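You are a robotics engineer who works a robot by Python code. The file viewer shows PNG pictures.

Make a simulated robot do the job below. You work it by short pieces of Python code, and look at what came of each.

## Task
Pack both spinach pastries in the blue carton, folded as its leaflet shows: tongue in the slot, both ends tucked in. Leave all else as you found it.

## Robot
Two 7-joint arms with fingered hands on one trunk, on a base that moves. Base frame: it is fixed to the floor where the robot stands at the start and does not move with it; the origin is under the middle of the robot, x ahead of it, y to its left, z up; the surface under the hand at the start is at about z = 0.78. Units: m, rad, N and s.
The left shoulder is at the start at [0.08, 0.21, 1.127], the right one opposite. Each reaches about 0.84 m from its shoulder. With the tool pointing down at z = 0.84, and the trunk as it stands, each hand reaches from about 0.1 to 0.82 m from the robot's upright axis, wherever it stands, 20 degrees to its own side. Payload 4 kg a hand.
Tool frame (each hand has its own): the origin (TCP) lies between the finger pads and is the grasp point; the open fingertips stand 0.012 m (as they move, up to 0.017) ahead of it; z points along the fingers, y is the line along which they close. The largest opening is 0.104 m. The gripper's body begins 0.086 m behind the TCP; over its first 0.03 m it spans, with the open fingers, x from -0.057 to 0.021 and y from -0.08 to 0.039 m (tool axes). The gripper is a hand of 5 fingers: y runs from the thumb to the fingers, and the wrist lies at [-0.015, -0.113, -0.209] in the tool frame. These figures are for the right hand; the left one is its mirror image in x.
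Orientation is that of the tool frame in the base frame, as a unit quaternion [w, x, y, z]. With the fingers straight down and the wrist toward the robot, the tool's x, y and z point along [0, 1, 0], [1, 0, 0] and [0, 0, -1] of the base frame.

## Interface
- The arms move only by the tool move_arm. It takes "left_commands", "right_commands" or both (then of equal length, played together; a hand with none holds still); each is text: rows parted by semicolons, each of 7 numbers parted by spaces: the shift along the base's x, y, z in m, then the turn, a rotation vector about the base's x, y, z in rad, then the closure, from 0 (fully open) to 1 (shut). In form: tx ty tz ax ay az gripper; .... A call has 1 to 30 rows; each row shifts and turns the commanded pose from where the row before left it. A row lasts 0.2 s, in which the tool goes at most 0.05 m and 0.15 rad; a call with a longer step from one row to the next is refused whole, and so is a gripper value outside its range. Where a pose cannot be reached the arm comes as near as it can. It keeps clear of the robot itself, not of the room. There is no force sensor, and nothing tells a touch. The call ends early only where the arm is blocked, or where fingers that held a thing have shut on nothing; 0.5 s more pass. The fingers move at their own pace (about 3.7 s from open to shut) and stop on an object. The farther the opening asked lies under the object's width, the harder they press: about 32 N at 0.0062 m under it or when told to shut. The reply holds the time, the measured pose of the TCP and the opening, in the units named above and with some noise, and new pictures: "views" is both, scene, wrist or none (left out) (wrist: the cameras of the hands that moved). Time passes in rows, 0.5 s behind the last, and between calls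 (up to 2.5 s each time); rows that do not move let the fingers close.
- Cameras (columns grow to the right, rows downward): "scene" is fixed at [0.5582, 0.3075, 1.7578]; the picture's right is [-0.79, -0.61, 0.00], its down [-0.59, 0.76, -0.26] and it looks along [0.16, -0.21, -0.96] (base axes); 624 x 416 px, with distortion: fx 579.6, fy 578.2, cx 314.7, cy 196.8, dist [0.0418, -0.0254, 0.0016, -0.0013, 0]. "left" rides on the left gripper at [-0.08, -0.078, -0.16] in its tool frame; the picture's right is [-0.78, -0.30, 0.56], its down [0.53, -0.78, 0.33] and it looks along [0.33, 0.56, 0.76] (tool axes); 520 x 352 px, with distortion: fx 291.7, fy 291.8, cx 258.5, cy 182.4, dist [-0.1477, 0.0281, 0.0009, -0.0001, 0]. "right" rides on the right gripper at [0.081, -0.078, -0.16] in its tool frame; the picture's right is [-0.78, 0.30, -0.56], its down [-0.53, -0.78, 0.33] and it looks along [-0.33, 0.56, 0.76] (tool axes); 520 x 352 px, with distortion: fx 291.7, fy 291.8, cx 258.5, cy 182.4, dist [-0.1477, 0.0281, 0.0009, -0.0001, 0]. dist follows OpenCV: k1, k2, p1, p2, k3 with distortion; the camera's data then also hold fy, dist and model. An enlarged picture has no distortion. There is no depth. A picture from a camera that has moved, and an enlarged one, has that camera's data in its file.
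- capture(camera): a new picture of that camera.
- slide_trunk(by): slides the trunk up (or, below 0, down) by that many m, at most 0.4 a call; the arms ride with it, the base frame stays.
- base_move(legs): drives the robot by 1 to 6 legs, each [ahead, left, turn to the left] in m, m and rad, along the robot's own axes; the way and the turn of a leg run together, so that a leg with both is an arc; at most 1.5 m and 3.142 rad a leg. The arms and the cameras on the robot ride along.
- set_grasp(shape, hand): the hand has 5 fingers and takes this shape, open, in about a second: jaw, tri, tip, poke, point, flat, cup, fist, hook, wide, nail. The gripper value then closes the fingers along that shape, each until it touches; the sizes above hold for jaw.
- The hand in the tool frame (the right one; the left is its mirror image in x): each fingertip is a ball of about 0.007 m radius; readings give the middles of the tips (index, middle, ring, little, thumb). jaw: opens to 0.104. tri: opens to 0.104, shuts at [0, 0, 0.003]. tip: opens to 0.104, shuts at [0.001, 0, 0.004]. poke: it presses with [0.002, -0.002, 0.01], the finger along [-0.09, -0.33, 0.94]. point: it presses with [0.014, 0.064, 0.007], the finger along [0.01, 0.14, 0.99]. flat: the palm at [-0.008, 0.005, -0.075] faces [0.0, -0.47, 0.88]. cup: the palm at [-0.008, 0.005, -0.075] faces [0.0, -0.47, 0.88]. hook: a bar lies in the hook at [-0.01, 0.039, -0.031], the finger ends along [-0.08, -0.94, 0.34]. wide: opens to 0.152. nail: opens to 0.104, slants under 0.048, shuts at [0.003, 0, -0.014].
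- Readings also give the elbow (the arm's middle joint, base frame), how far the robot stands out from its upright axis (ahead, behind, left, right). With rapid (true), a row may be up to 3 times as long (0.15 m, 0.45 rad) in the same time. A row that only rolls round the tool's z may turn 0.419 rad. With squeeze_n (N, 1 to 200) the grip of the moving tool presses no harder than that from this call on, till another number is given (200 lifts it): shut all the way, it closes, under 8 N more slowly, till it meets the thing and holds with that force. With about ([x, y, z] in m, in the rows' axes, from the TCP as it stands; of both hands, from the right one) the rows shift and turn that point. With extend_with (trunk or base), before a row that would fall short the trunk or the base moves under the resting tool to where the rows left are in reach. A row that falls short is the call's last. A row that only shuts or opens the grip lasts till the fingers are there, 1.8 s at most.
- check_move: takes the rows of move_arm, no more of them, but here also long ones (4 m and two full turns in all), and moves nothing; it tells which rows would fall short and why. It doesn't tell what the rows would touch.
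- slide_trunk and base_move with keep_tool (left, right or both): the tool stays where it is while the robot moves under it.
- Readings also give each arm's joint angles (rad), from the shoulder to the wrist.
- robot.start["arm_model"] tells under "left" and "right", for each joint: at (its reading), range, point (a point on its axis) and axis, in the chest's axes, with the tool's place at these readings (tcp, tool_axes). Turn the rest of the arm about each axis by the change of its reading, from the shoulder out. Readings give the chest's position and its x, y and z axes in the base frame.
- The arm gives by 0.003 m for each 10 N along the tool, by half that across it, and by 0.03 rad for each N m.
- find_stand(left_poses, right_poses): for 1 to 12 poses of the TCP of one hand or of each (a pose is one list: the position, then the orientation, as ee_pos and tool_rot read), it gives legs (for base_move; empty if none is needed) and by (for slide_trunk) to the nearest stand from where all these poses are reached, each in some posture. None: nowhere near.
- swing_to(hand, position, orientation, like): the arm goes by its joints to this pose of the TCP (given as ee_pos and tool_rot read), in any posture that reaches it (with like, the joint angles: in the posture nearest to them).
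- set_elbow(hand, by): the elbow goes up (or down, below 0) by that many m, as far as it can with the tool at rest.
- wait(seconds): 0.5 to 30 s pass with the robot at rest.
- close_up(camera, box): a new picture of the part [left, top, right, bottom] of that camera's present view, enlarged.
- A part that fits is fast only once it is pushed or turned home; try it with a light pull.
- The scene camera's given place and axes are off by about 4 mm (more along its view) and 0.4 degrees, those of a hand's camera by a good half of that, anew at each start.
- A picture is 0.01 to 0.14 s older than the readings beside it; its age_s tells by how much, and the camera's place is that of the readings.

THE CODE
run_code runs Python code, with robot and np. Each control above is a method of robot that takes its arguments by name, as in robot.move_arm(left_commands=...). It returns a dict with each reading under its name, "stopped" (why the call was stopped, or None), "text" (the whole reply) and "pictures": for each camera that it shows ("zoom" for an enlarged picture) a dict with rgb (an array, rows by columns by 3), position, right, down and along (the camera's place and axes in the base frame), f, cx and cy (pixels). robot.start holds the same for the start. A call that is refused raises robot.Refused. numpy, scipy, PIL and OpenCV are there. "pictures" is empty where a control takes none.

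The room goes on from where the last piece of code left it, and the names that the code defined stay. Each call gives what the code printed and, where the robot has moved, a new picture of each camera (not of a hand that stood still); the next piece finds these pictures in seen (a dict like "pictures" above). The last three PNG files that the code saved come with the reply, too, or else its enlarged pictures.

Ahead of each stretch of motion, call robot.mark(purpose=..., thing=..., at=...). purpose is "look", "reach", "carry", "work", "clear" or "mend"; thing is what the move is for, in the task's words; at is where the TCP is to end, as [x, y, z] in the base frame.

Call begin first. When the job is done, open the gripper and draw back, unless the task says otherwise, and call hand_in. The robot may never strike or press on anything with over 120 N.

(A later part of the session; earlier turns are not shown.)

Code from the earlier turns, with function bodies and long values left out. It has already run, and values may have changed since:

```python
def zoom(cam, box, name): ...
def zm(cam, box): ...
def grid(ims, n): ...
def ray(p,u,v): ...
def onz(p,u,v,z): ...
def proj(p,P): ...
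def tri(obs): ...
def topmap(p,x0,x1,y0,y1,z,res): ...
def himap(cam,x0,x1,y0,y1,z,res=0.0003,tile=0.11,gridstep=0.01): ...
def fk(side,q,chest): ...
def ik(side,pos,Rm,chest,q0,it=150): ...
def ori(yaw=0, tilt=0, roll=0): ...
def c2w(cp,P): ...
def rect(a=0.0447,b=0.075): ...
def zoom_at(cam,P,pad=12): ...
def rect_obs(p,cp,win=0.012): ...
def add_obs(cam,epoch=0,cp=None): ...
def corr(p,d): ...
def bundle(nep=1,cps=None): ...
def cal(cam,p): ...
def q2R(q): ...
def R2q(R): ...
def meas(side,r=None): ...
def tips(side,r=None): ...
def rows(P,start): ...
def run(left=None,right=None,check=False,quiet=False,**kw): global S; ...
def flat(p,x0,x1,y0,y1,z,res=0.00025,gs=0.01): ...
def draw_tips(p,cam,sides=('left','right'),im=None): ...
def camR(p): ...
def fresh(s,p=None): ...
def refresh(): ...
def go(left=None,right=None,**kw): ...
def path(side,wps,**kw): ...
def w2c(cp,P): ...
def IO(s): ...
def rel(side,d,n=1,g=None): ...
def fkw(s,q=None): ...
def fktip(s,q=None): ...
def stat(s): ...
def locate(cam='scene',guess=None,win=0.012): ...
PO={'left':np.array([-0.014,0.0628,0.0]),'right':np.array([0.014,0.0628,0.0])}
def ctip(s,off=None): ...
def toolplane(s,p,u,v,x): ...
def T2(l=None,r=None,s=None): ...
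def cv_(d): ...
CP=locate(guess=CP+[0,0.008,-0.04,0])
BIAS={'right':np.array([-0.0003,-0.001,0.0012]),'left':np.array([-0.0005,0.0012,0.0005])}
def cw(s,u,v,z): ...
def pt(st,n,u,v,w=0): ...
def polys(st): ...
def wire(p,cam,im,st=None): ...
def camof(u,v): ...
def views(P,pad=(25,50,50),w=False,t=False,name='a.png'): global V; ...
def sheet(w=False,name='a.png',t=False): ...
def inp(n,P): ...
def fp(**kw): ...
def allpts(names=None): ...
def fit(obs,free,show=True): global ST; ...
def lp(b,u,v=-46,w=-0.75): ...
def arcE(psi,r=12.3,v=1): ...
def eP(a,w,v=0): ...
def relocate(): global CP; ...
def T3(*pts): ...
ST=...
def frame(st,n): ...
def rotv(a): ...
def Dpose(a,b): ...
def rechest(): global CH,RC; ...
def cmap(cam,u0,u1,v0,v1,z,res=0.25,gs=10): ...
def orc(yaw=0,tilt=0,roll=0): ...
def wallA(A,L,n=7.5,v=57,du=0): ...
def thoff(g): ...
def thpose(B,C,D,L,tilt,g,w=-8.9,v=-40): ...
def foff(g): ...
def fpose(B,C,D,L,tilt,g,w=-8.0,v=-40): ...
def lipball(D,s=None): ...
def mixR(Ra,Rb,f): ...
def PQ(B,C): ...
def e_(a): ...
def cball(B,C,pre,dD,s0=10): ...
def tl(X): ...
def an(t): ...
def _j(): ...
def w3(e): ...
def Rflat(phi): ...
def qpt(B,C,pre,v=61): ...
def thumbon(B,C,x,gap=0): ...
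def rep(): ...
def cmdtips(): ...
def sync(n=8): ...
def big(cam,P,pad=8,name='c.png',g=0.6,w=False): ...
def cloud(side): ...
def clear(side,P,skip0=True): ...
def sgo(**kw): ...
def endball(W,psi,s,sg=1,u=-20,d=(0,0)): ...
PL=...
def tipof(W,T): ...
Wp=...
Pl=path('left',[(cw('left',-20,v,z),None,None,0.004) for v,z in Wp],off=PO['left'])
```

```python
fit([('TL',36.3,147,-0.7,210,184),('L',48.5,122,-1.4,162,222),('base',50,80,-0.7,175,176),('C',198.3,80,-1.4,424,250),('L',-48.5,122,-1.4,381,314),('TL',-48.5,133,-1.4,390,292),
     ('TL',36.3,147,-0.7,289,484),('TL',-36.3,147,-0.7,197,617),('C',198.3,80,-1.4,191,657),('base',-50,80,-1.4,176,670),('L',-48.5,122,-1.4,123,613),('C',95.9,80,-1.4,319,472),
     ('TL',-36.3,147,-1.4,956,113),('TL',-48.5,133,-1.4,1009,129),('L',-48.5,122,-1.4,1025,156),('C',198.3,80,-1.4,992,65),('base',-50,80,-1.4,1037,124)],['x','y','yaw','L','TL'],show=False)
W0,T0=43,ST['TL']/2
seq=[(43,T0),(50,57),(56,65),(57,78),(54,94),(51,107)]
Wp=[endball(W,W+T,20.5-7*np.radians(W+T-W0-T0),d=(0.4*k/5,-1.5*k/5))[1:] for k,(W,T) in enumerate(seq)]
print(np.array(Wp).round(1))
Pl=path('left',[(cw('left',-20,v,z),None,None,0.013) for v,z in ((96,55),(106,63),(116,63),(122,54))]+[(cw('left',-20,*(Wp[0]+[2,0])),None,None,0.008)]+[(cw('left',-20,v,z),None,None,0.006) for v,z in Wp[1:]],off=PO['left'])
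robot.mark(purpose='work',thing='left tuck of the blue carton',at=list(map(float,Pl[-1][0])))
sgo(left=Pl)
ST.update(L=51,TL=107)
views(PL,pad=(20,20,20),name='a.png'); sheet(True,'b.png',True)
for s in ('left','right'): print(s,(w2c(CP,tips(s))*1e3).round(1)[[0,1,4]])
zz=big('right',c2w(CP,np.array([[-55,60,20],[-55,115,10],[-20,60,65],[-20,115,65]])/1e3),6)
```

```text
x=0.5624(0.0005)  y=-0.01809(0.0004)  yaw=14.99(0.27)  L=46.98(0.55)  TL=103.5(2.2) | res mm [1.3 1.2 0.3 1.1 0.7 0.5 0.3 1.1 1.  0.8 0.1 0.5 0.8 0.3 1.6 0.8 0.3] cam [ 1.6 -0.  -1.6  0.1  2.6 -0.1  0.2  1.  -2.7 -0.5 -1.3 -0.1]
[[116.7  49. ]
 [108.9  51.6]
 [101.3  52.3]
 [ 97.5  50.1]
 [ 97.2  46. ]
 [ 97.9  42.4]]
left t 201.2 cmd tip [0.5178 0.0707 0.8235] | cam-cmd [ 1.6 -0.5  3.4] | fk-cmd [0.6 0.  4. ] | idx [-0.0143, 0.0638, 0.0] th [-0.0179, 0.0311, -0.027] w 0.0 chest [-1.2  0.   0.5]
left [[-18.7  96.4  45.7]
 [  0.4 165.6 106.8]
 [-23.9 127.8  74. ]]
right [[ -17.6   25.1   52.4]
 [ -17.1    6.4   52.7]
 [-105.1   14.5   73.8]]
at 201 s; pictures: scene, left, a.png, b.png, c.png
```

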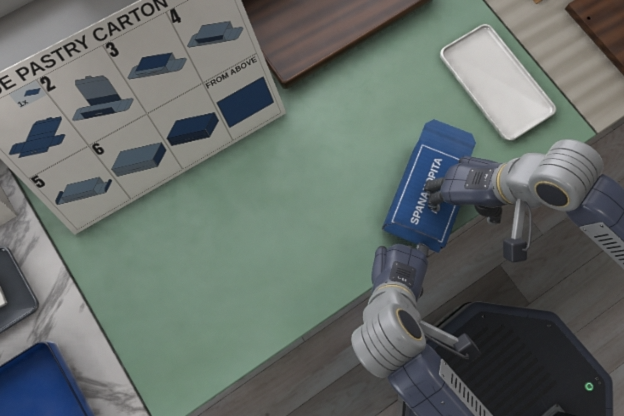

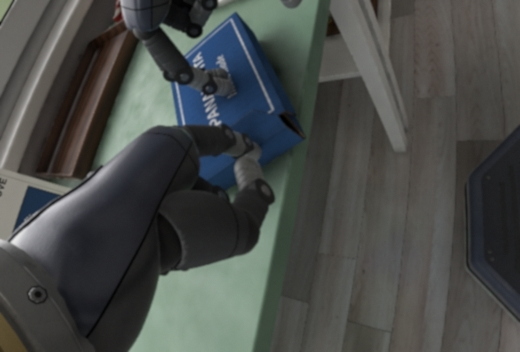

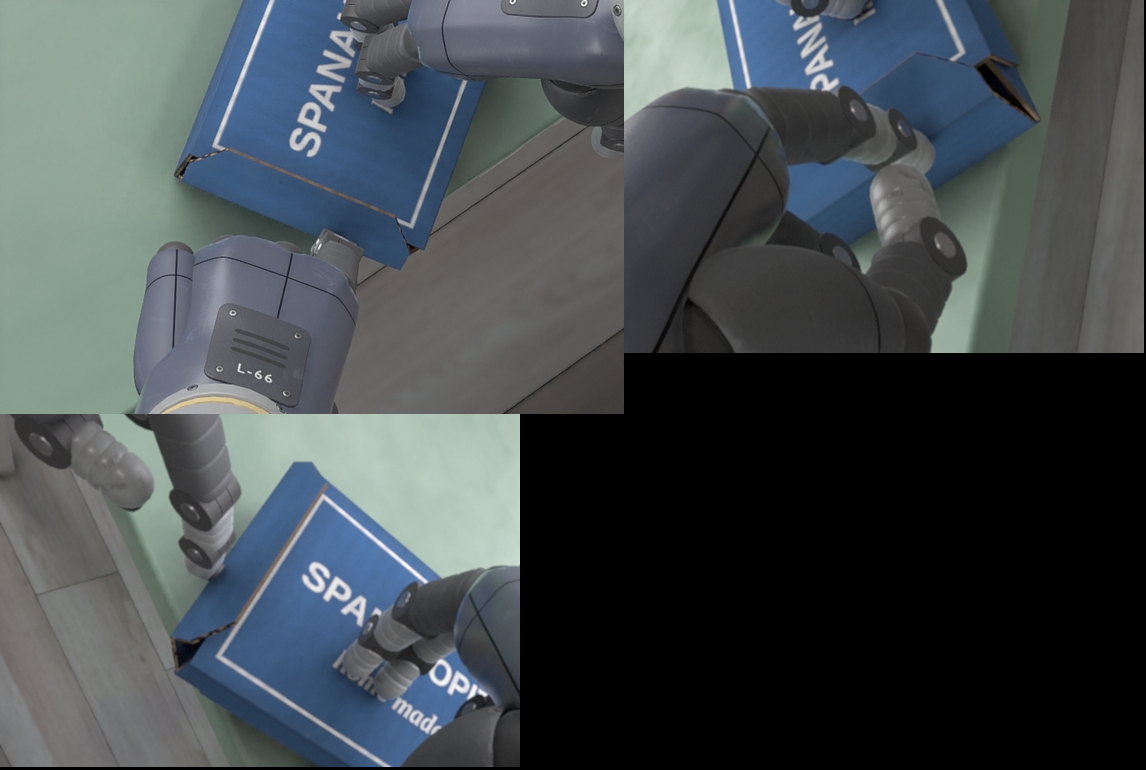

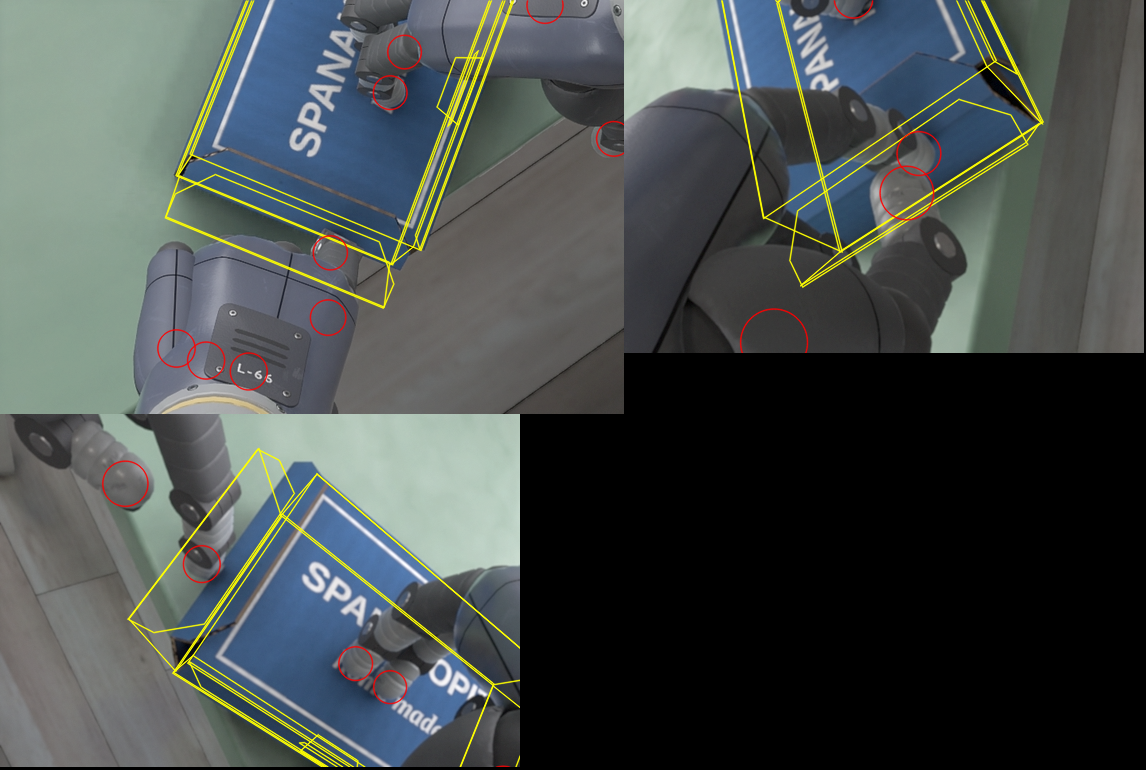

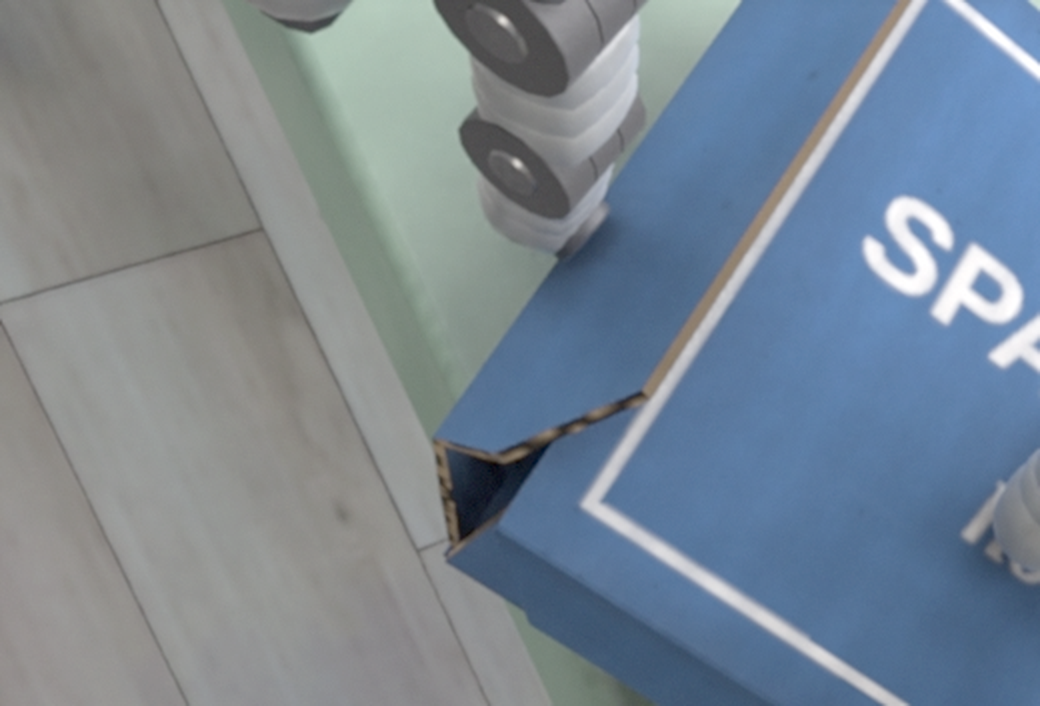

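```python
Pl=path('left',[(cw('left',-20,v,z),orc(-88,t),None,0.008) for v,z,t in ((96,48,-4),(93,52,-11),(90,55,-18),(87,57,-24),(84.5,58.5,-30))],off=PO['left'])
r=run(left=Pl,check=True)
robot.mark(purpose='mend',thing='left tuck of the blue carton',at=list(map(float,Pl[-1][0])))
sgo(left=Pl)
ST.update(L=72,TL=65)
def lookL():
    global zz
    views(PL,pad=(20,20,20),name='a.png'); sheet(True,'b.png',True)
    print('left',(w2c(CP,tips('left'))*1e3).round(1)[[0,4]],'cmd',(w2c(CP,ctip('left'))*1e3).round(1))
    zz=big('right',c2w(CP,np.array([[-55,60,20],[-55,115,10],[-20,60,65],[-20,115,65]])/1e3),6)
lookL()
```

```text
every row is in reach
left fingertips at the last pose, as now bent (base frame): [[0.522, 0.058, 0.84], [0.517, 0.151, 0.855], [0.531, 0.16, 0.858], [0.542, 0.166, 0.861], [0.506, 0.097, 0.847]]
left t 202.6 cmd tip [0.5215 0.0582 0.8396] | cam-cmd [ 0.8 -0.8 -1.4] | fk-cmd [0.4 1.2 0.5] | idx [-0.0139, 0.0634, 0.0005] th [-0.0179, 0.0311, -0.027] w 0.0963 chest [-1.  -0.3  0.3]
left [[-19.1  83.2  57. ]
 [-24.7 124.7  65. ]] cmd [[-19.9  85.   58.5]]
at 203 s; pictures: scene, left, a.png, b.png, c.png
```

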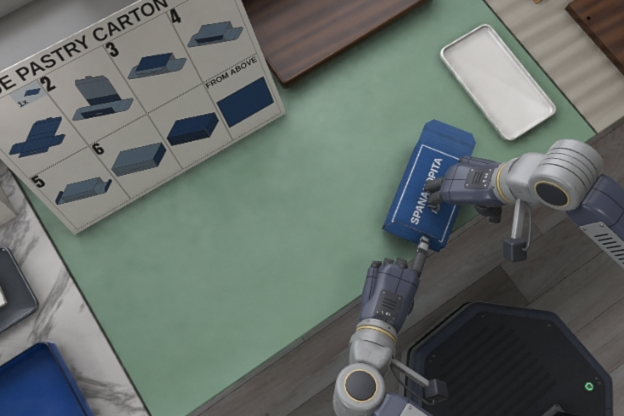

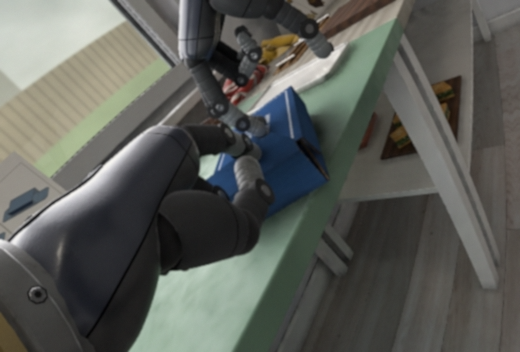

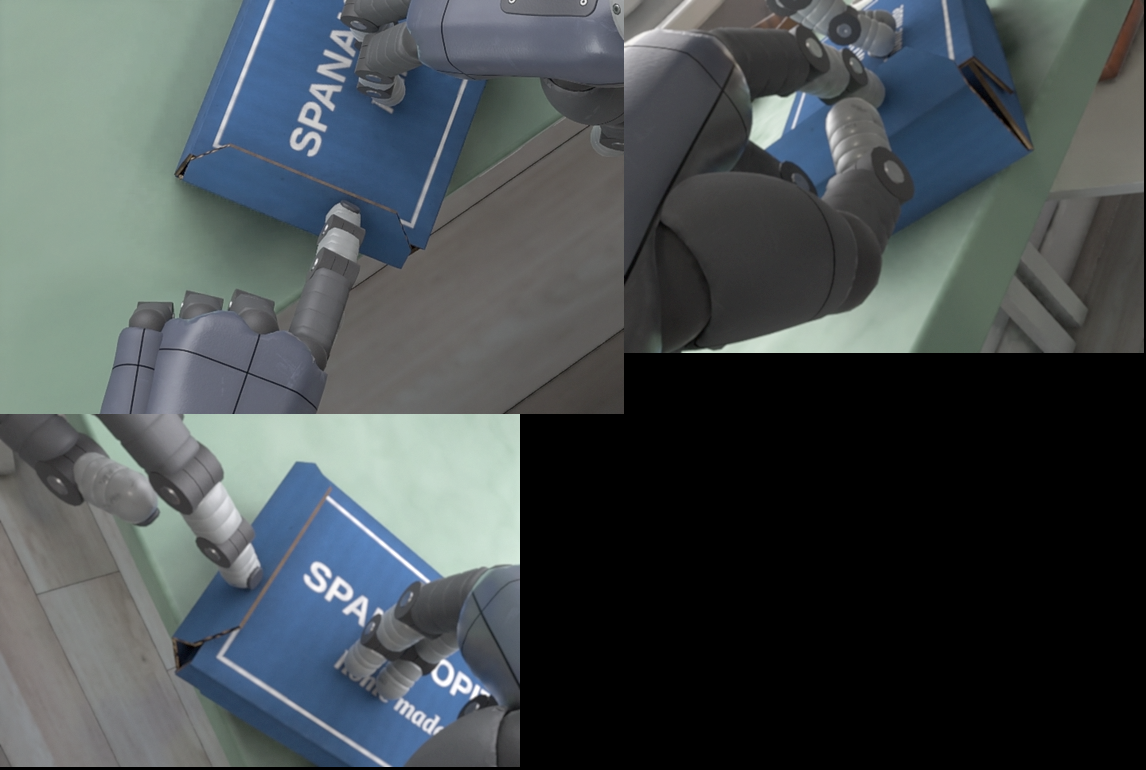

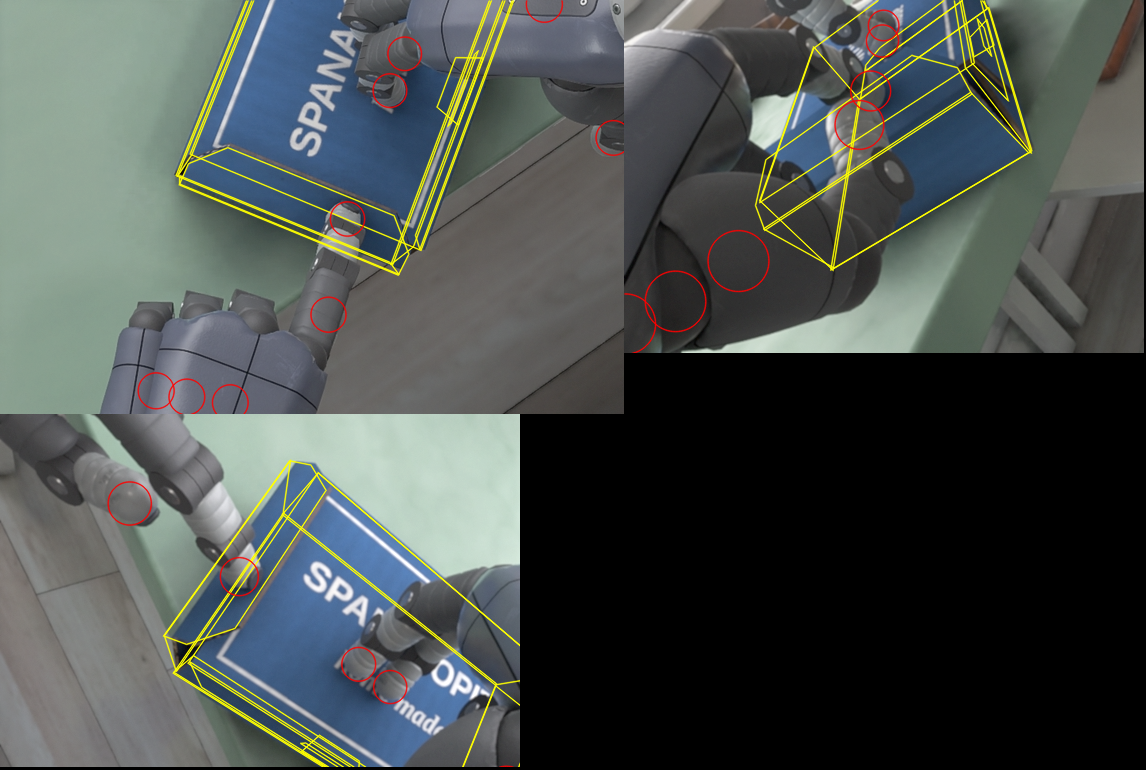

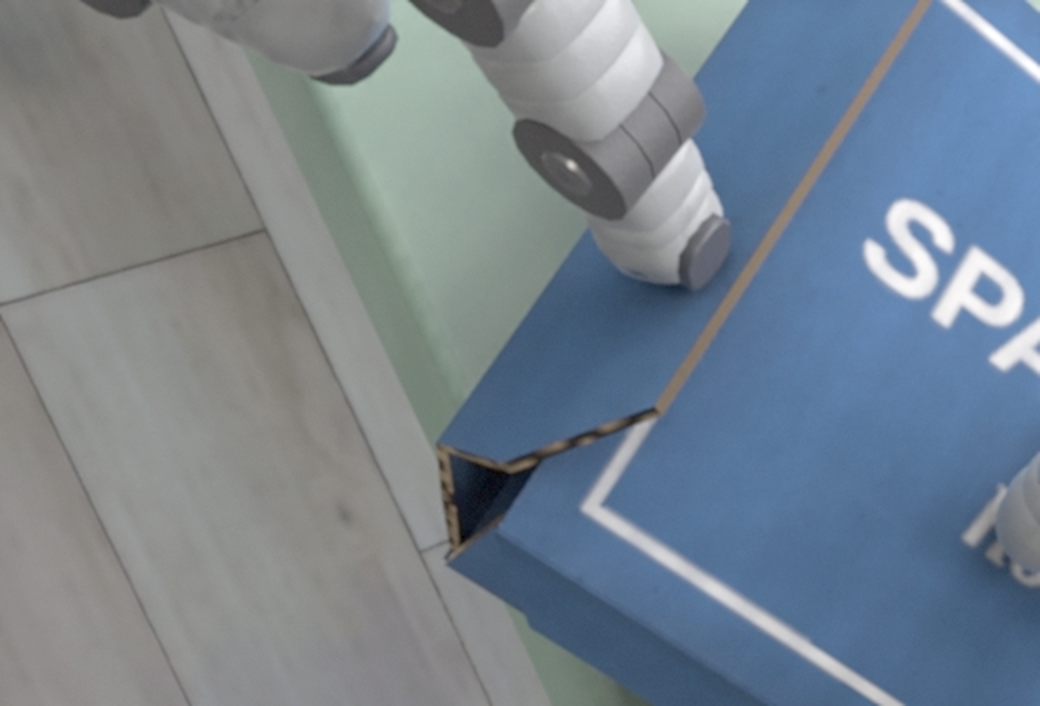

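```python
fit([('TL',36.3,147,-0.7,229,145),('TL',-36.3,147,-0.7,399,213),('L',48.5,122,-1.4,182,178),('base',50,80,-0.7,175,176),('C',198.3,80,-1.4,424,250),('L',-48.5,122,-1.4,402,269),
     ('TL',36.3,147,-0.7,330,488),('TL',-36.3,147,-0.7,240,627),('C',198.3,80,-1.4,193,658),('base',-50,80,-1.4,176,671),('L',-48.5,122,-1.4,172,636),('L',48.5,122,-1.4,297,461),
     ('TL',-36.3,147,-1.4,901,48),('TL',-48.5,133,-1.4,949,60),('L',-48.5,122,-1.4,965,84),('C',198.3,80,-1.4,974,56),('base',-50,80,-1.4,1031,149)],['x','y','yaw','L','TL'],show=False)
print(inp('TL',tips('left')[:1]),inp('TL',[ctip('left')+BIAS['left']]), inp('TL',[pt(ST,'C',150,80,-1.4)]))
```

```text
x=0.5621(0.00048)  y=-0.01838(0.00043)  yaw=15.09(0.29)  L=76.46(0.6)  TL=53.81(1.7) | res mm [0.6 0.8 0.7 0.7 0.6 0.3 1.  0.8 1.  0.3 0.  0.6 1.2 0.8 0.9 1.6 0.6] cam [ 0.8  0.2 -0.5 -0.4  0.9  2.1 -0.2  1.  -2.1 -1.4 -1.8 -1.5]
[[-18.6 139.   -6.7]] [[-19.5 139.3  -8.7]] [[ -4.9 131.9   3.8]]
at 203 s; pictures: none, as the robot has not moved
```

```python
Wp=[endball(W,W+T,s,d=d)[1:] for W,T,s,d in ((76.5,54,21.5,(0,0)),(74,63,20.5,(0.3,-1)),(70,74,19.5,(0.5,-2)),(64,85,18.5,(0.7,-2.5)))]
print(np.array(Wp).round(1))
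Pl=path('left',[(cw('left',-20,v,z),None,None,0.005) for v,z in Wp],off=PO['left'])
robot.mark(purpose='work',thing='left tuck of the blue carton',at=list(map(float,Pl[-1][0])))
sgo(left=Pl); ST.update(L=64,TL=85); lookL()
```

```text
[[81.7 61.5]
 [82.1 58.3]
 [83.6 54.5]
 [87.2 50.7]]
left t 204.1 cmd tip [0.52   0.0601 0.8337] | cam-cmd [ 1.6 -0.9  1.4] | fk-cmd [0.5 1.6 2.5] | idx [-0.0144, 0.0645, -0.0011] th [-0.0179, 0.0311, -0.027] w 0.0 chest [-1.2 -0.4  0.3]
left [[-18.9  85.5  53.9]
 [-23.9 127.2  59.8]] cmd [[-19.9  87.7  50.7]]
at 204 s; pictures: scene, left, a.png, b.png, c.png
```

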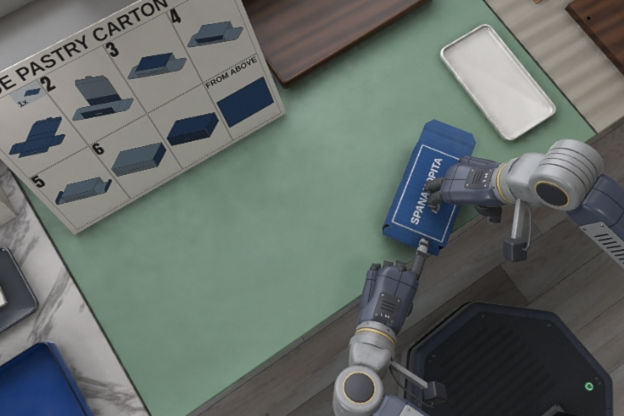

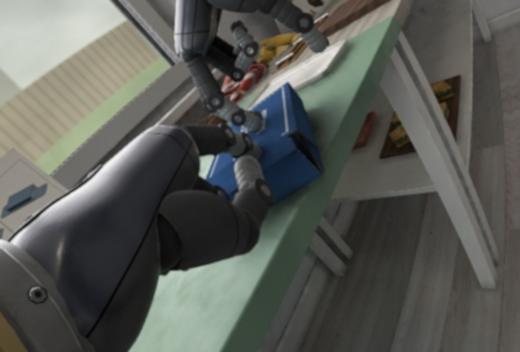

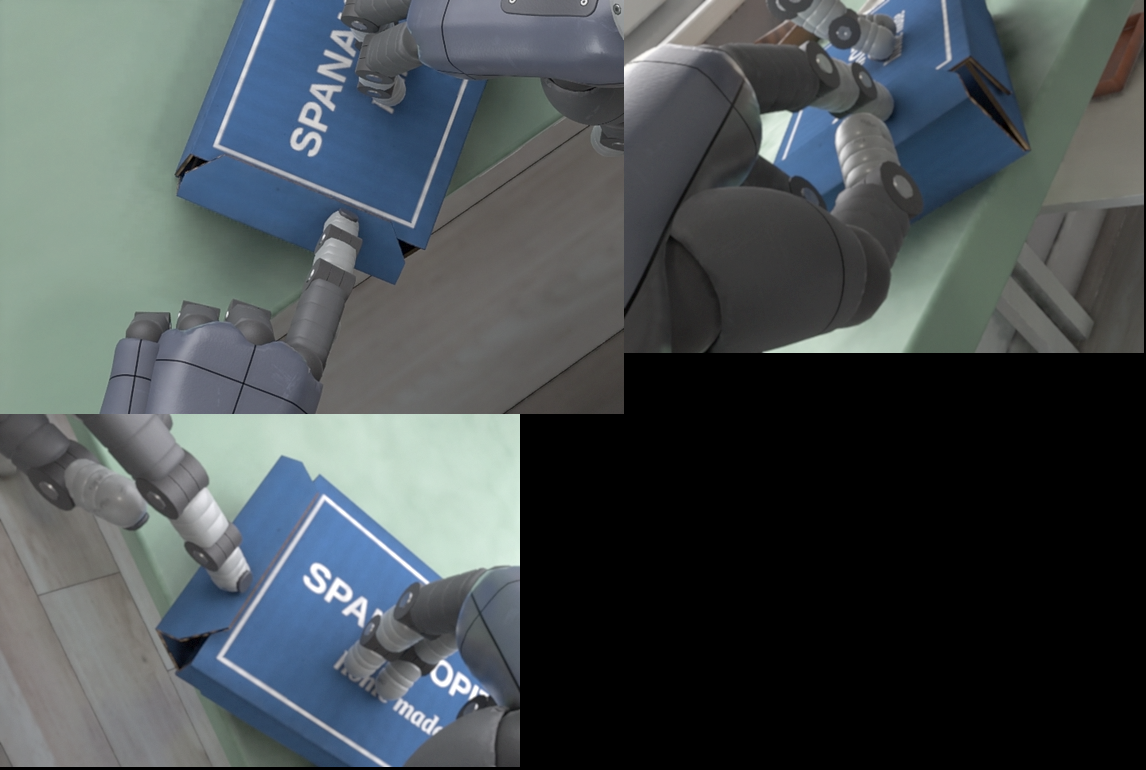

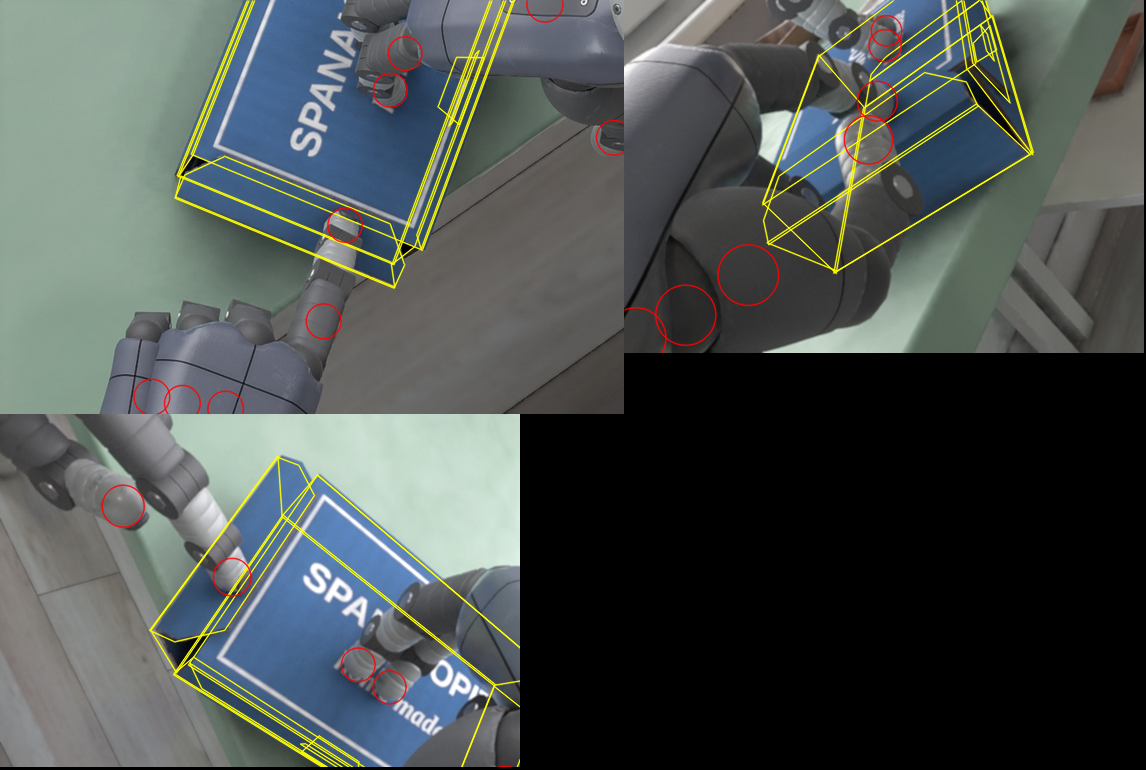

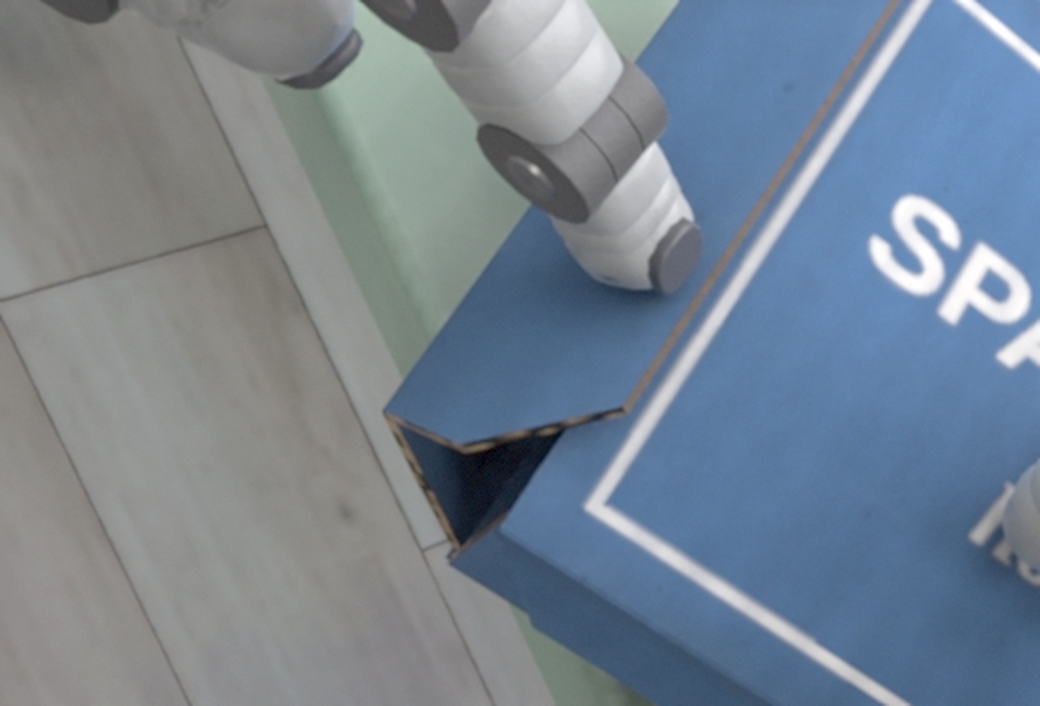

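```python
Wp=[endball(W,W+T,s,d=d)[1:] for W,T,s,d in ((59,91,17.7,(1.8,-3.4)),(54,99,17.2,(2,-4)),(50,109,16.4,(2,-4.5)))]
print(np.array(Wp).round(1))
Pl=path('left',[(cw('left',-20,v,z),None,None,0.005) for v,z in Wp],off=PO['left'])
robot.mark(purpose='work',thing='left tuck of the blue carton',at=list(map(float,Pl[-1][0])))
sgo(left=Pl); ST.update(L=50,TL=109); lookL()
```

```text
[[92.  47.4]
 [94.9 43.9]
 [96.4 40. ]]
left t 205.4 cmd tip [0.5169 0.0698 0.822 ] | cam-cmd [ 2.1 -0.4  1.9] | fk-cmd [0.5 1.3 1.9] | idx [-0.0148, 0.0632, -0.0006] th [-0.0179, 0.0311, -0.027] w 0.0 chest [-1.5 -0.3  0.3]
left [[-18.7  95.9  42.6]
 [-23.3 136.8  49.5]] cmd [[-19.9  96.9  40. ]]
at 205 s; pictures: scene, left, a.png, b.png, c.png
```

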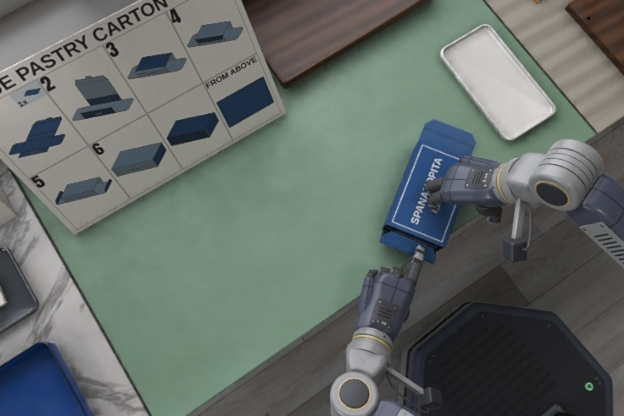

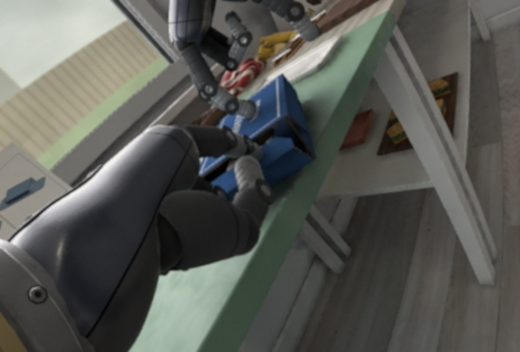

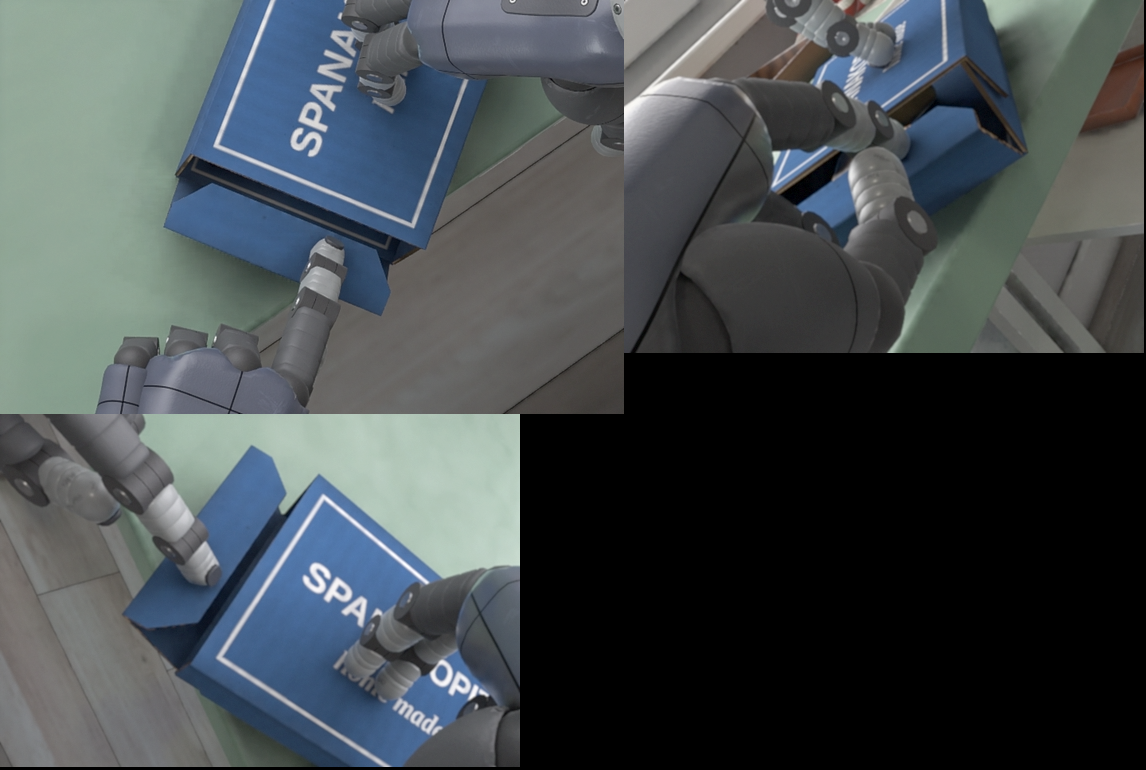

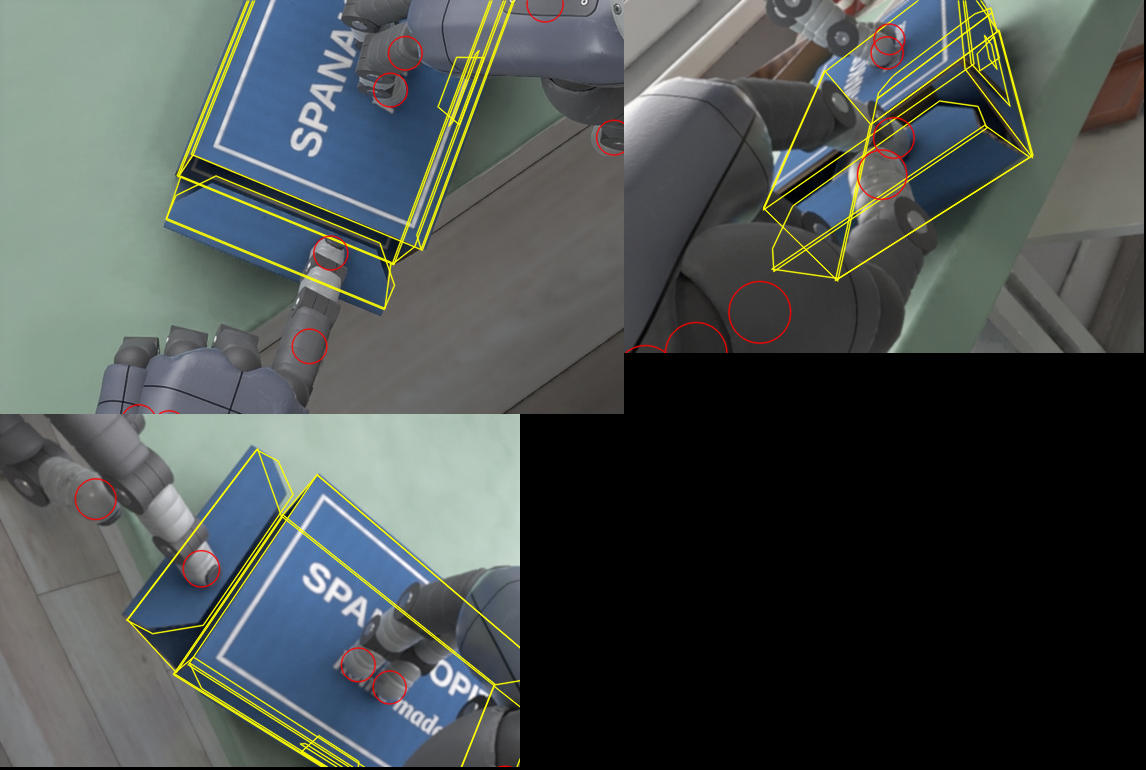

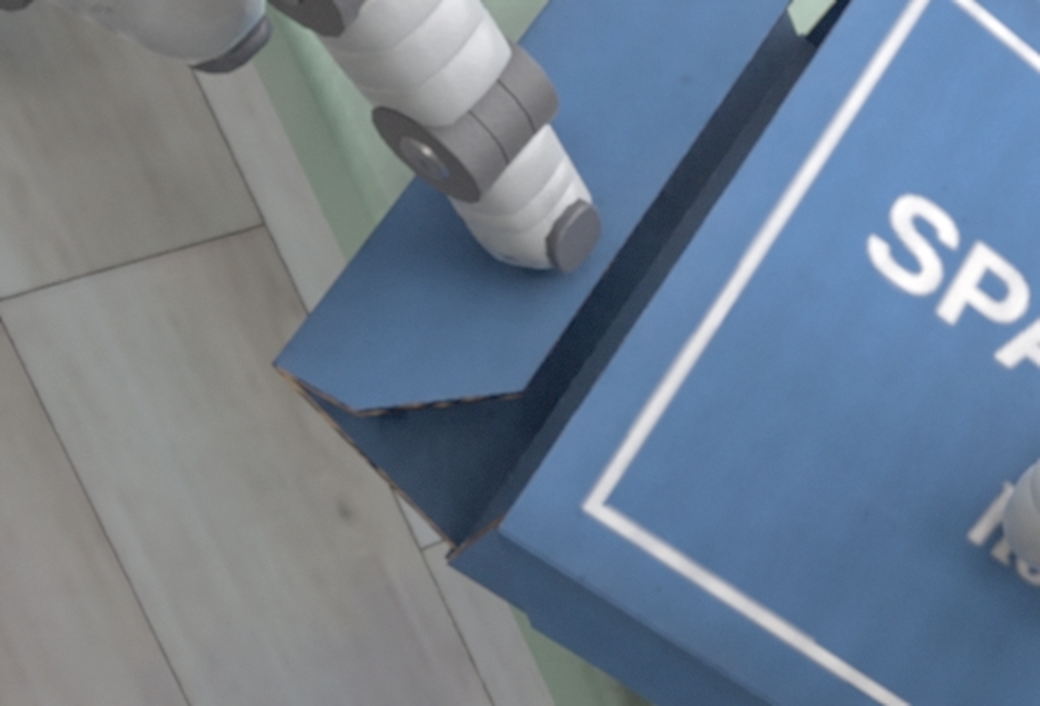

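```python
Wp=[(endball(W,W+T,s,d=(1,-2.6))[1:],t) for W,T,s,t in ((51,110,16.5,-35),(56,110,15.3,-40),(60,109,14.4,-45))]
print(Wp)
Pl=path('left',[(cw('left',-20,*p),orc(-88,t),None,0.005) for p,t in Wp],off=PO['left']); clear('left',Pl)
r=run(left=Pl,check=True)
if 'every row is in reach' in r['text']:
    robot.mark(purpose='work',thing='left tuck of the blue carton',at=list(map(float,Pl[-1][0])))
    sgo(left=Pl); ST.update(L=60,TL=109); lookL()
```

```text
[(array([94.3373, 41.9925]), -35), (array([91.5034, 42.6923]), -40), (array([89.3338, 43.3792]), -45)]
[-20.  95.  42.] t36(0) f35(0) b8(0)
[-20.  92.  43.] t37(0) f30(2) b5(0)
[-20.  90.  43.] t33(10) f23(2) b3(0)
every row is in reach
left fingertips at the last pose, as now bent (base frame): [[0.52, 0.063, 0.825], [0.515, 0.156, 0.816], [0.529, 0.166, 0.818], [0.539, 0.172, 0.82], [0.504, 0.101, 0.821]]
left t 206.5 cmd tip [0.5189 0.0631 0.8244] | cam-cmd [3.1 0.3 0.2] | fk-cmd [1.4 0.1 1.5] | idx [-0.0146, 0.0626, 0.0] th [-0.0179, 0.0311, -0.027] w 0.0962 chest [-1.5 -0.5 -0.4]
left [[-17.4  89.4  43.4]
 [-22.5 130.6  40.3]] cmd [[-19.9  89.8  43.4]]
at 207 s; pictures: scene, left, a.png, b.png, c.png
```

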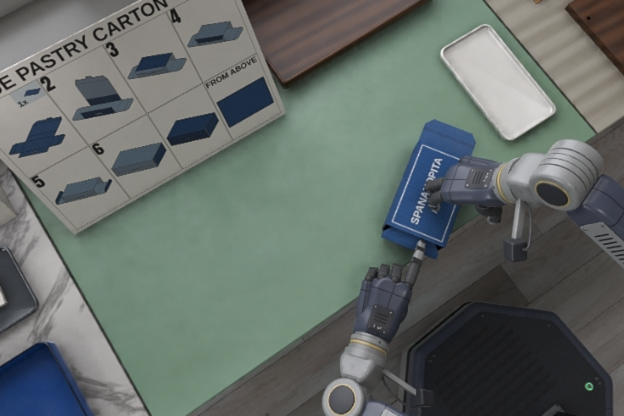

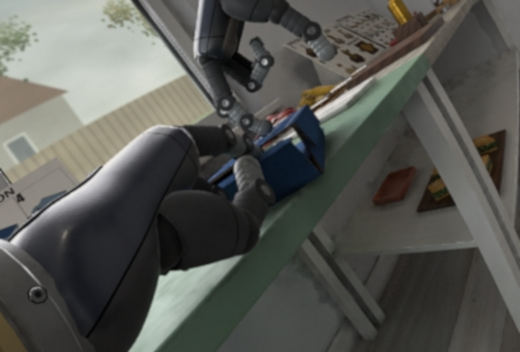

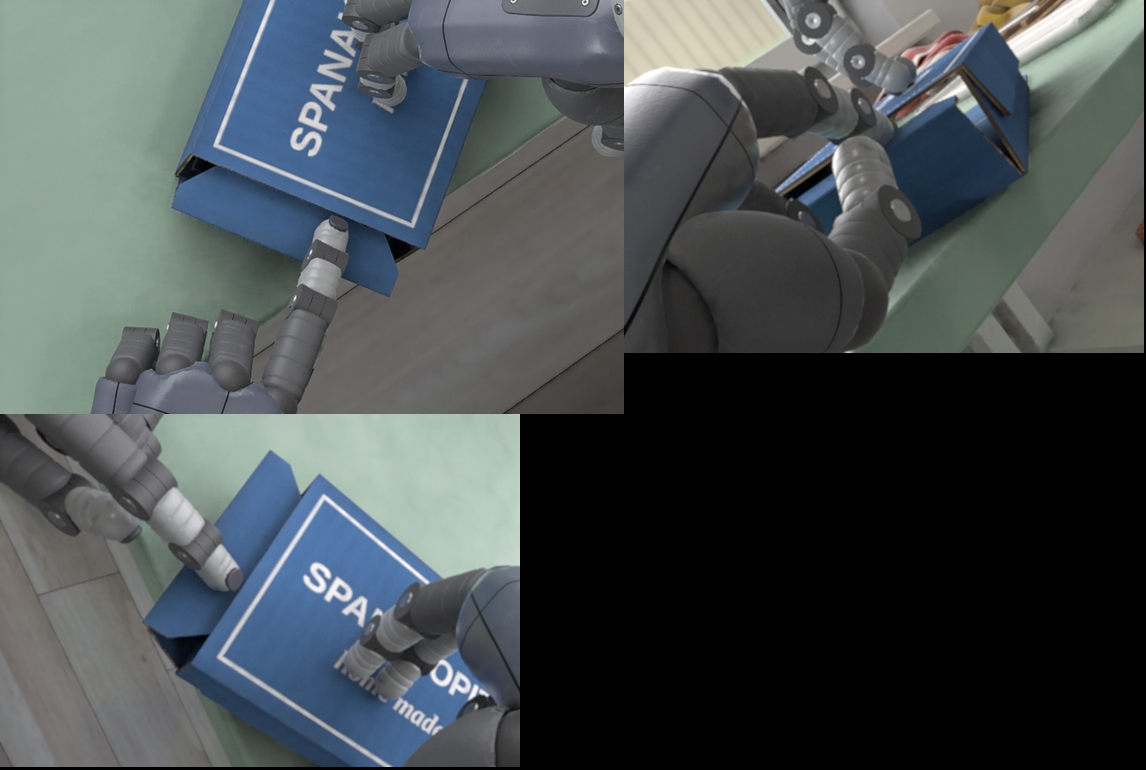

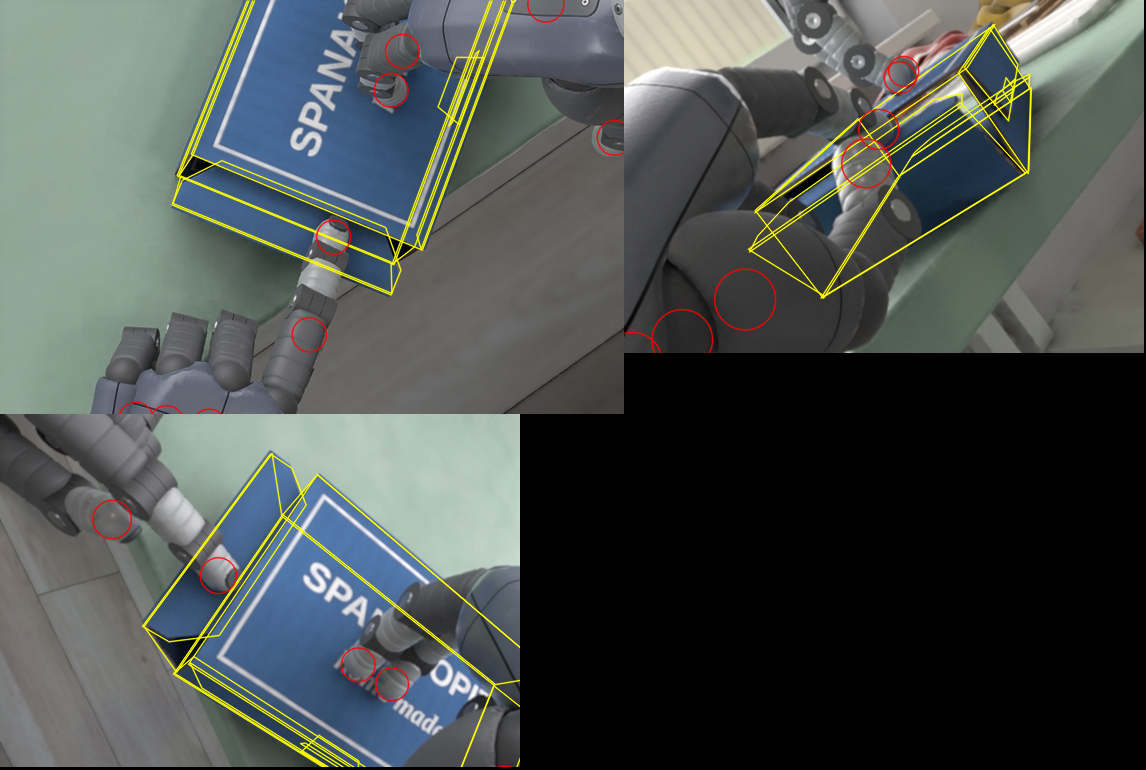

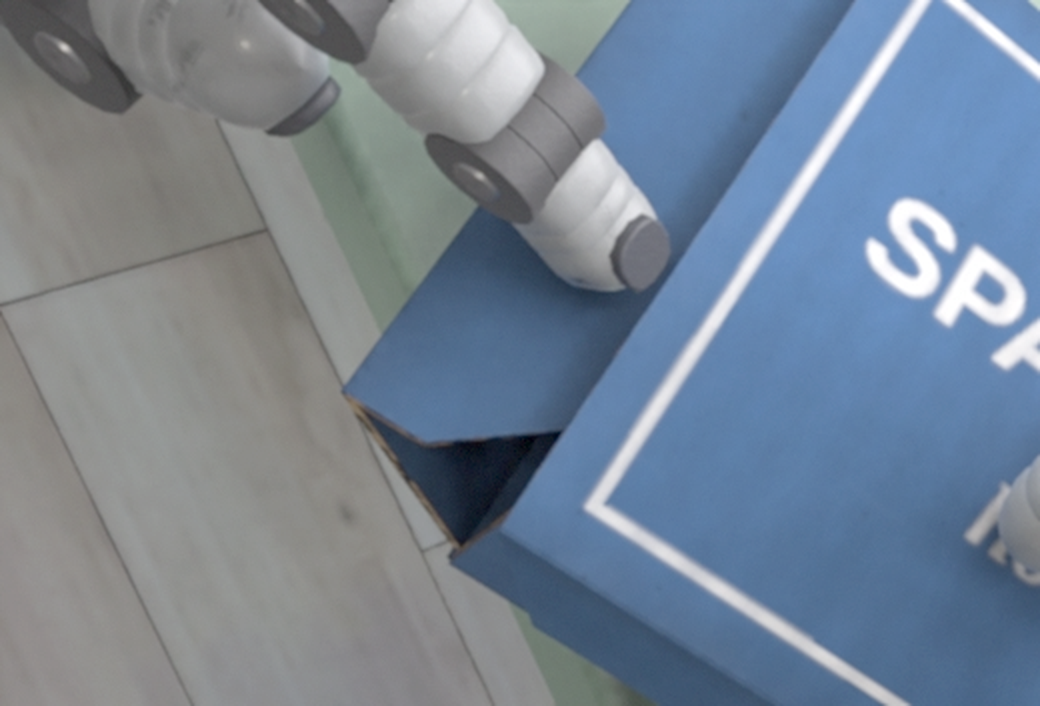

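```python
Pl=path('left',[(cw('left',-20,v,z),orc(-88,t),None,0.013) for v,z,t in ((87.8,45,-45),(87.3,48,-45),(87.3,53,-45),(96,54,-41),(108,48,-36),(114,38,-32),(111,31,-30))],off=PO['left'])
robot.mark(purpose='reach',thing='left end wall of the blue carton',at=list(map(float,Pl[-1][0])))
sgo(left=Pl); ST.update(L=61,TL=100); lookL()
```

```text
left t 209.6 cmd tip [0.5148 0.0851 0.8124] | cam-cmd [ 0.5 -1.8  0.7] | fk-cmd [-0.5  0.5  1.5] | idx [-0.0129, 0.0623, -0.0005] th [-0.0179, 0.0311, -0.027] w 0.0962 chest [-1.  -0.6 -0.5]
left [[-18.8 110.3  31.9]
 [-25.4 150.3  39.4]] cmd [[-19.9 111.5  31. ]]
at 210 s; pictures: scene, left, a.png, b.png, c.png
```

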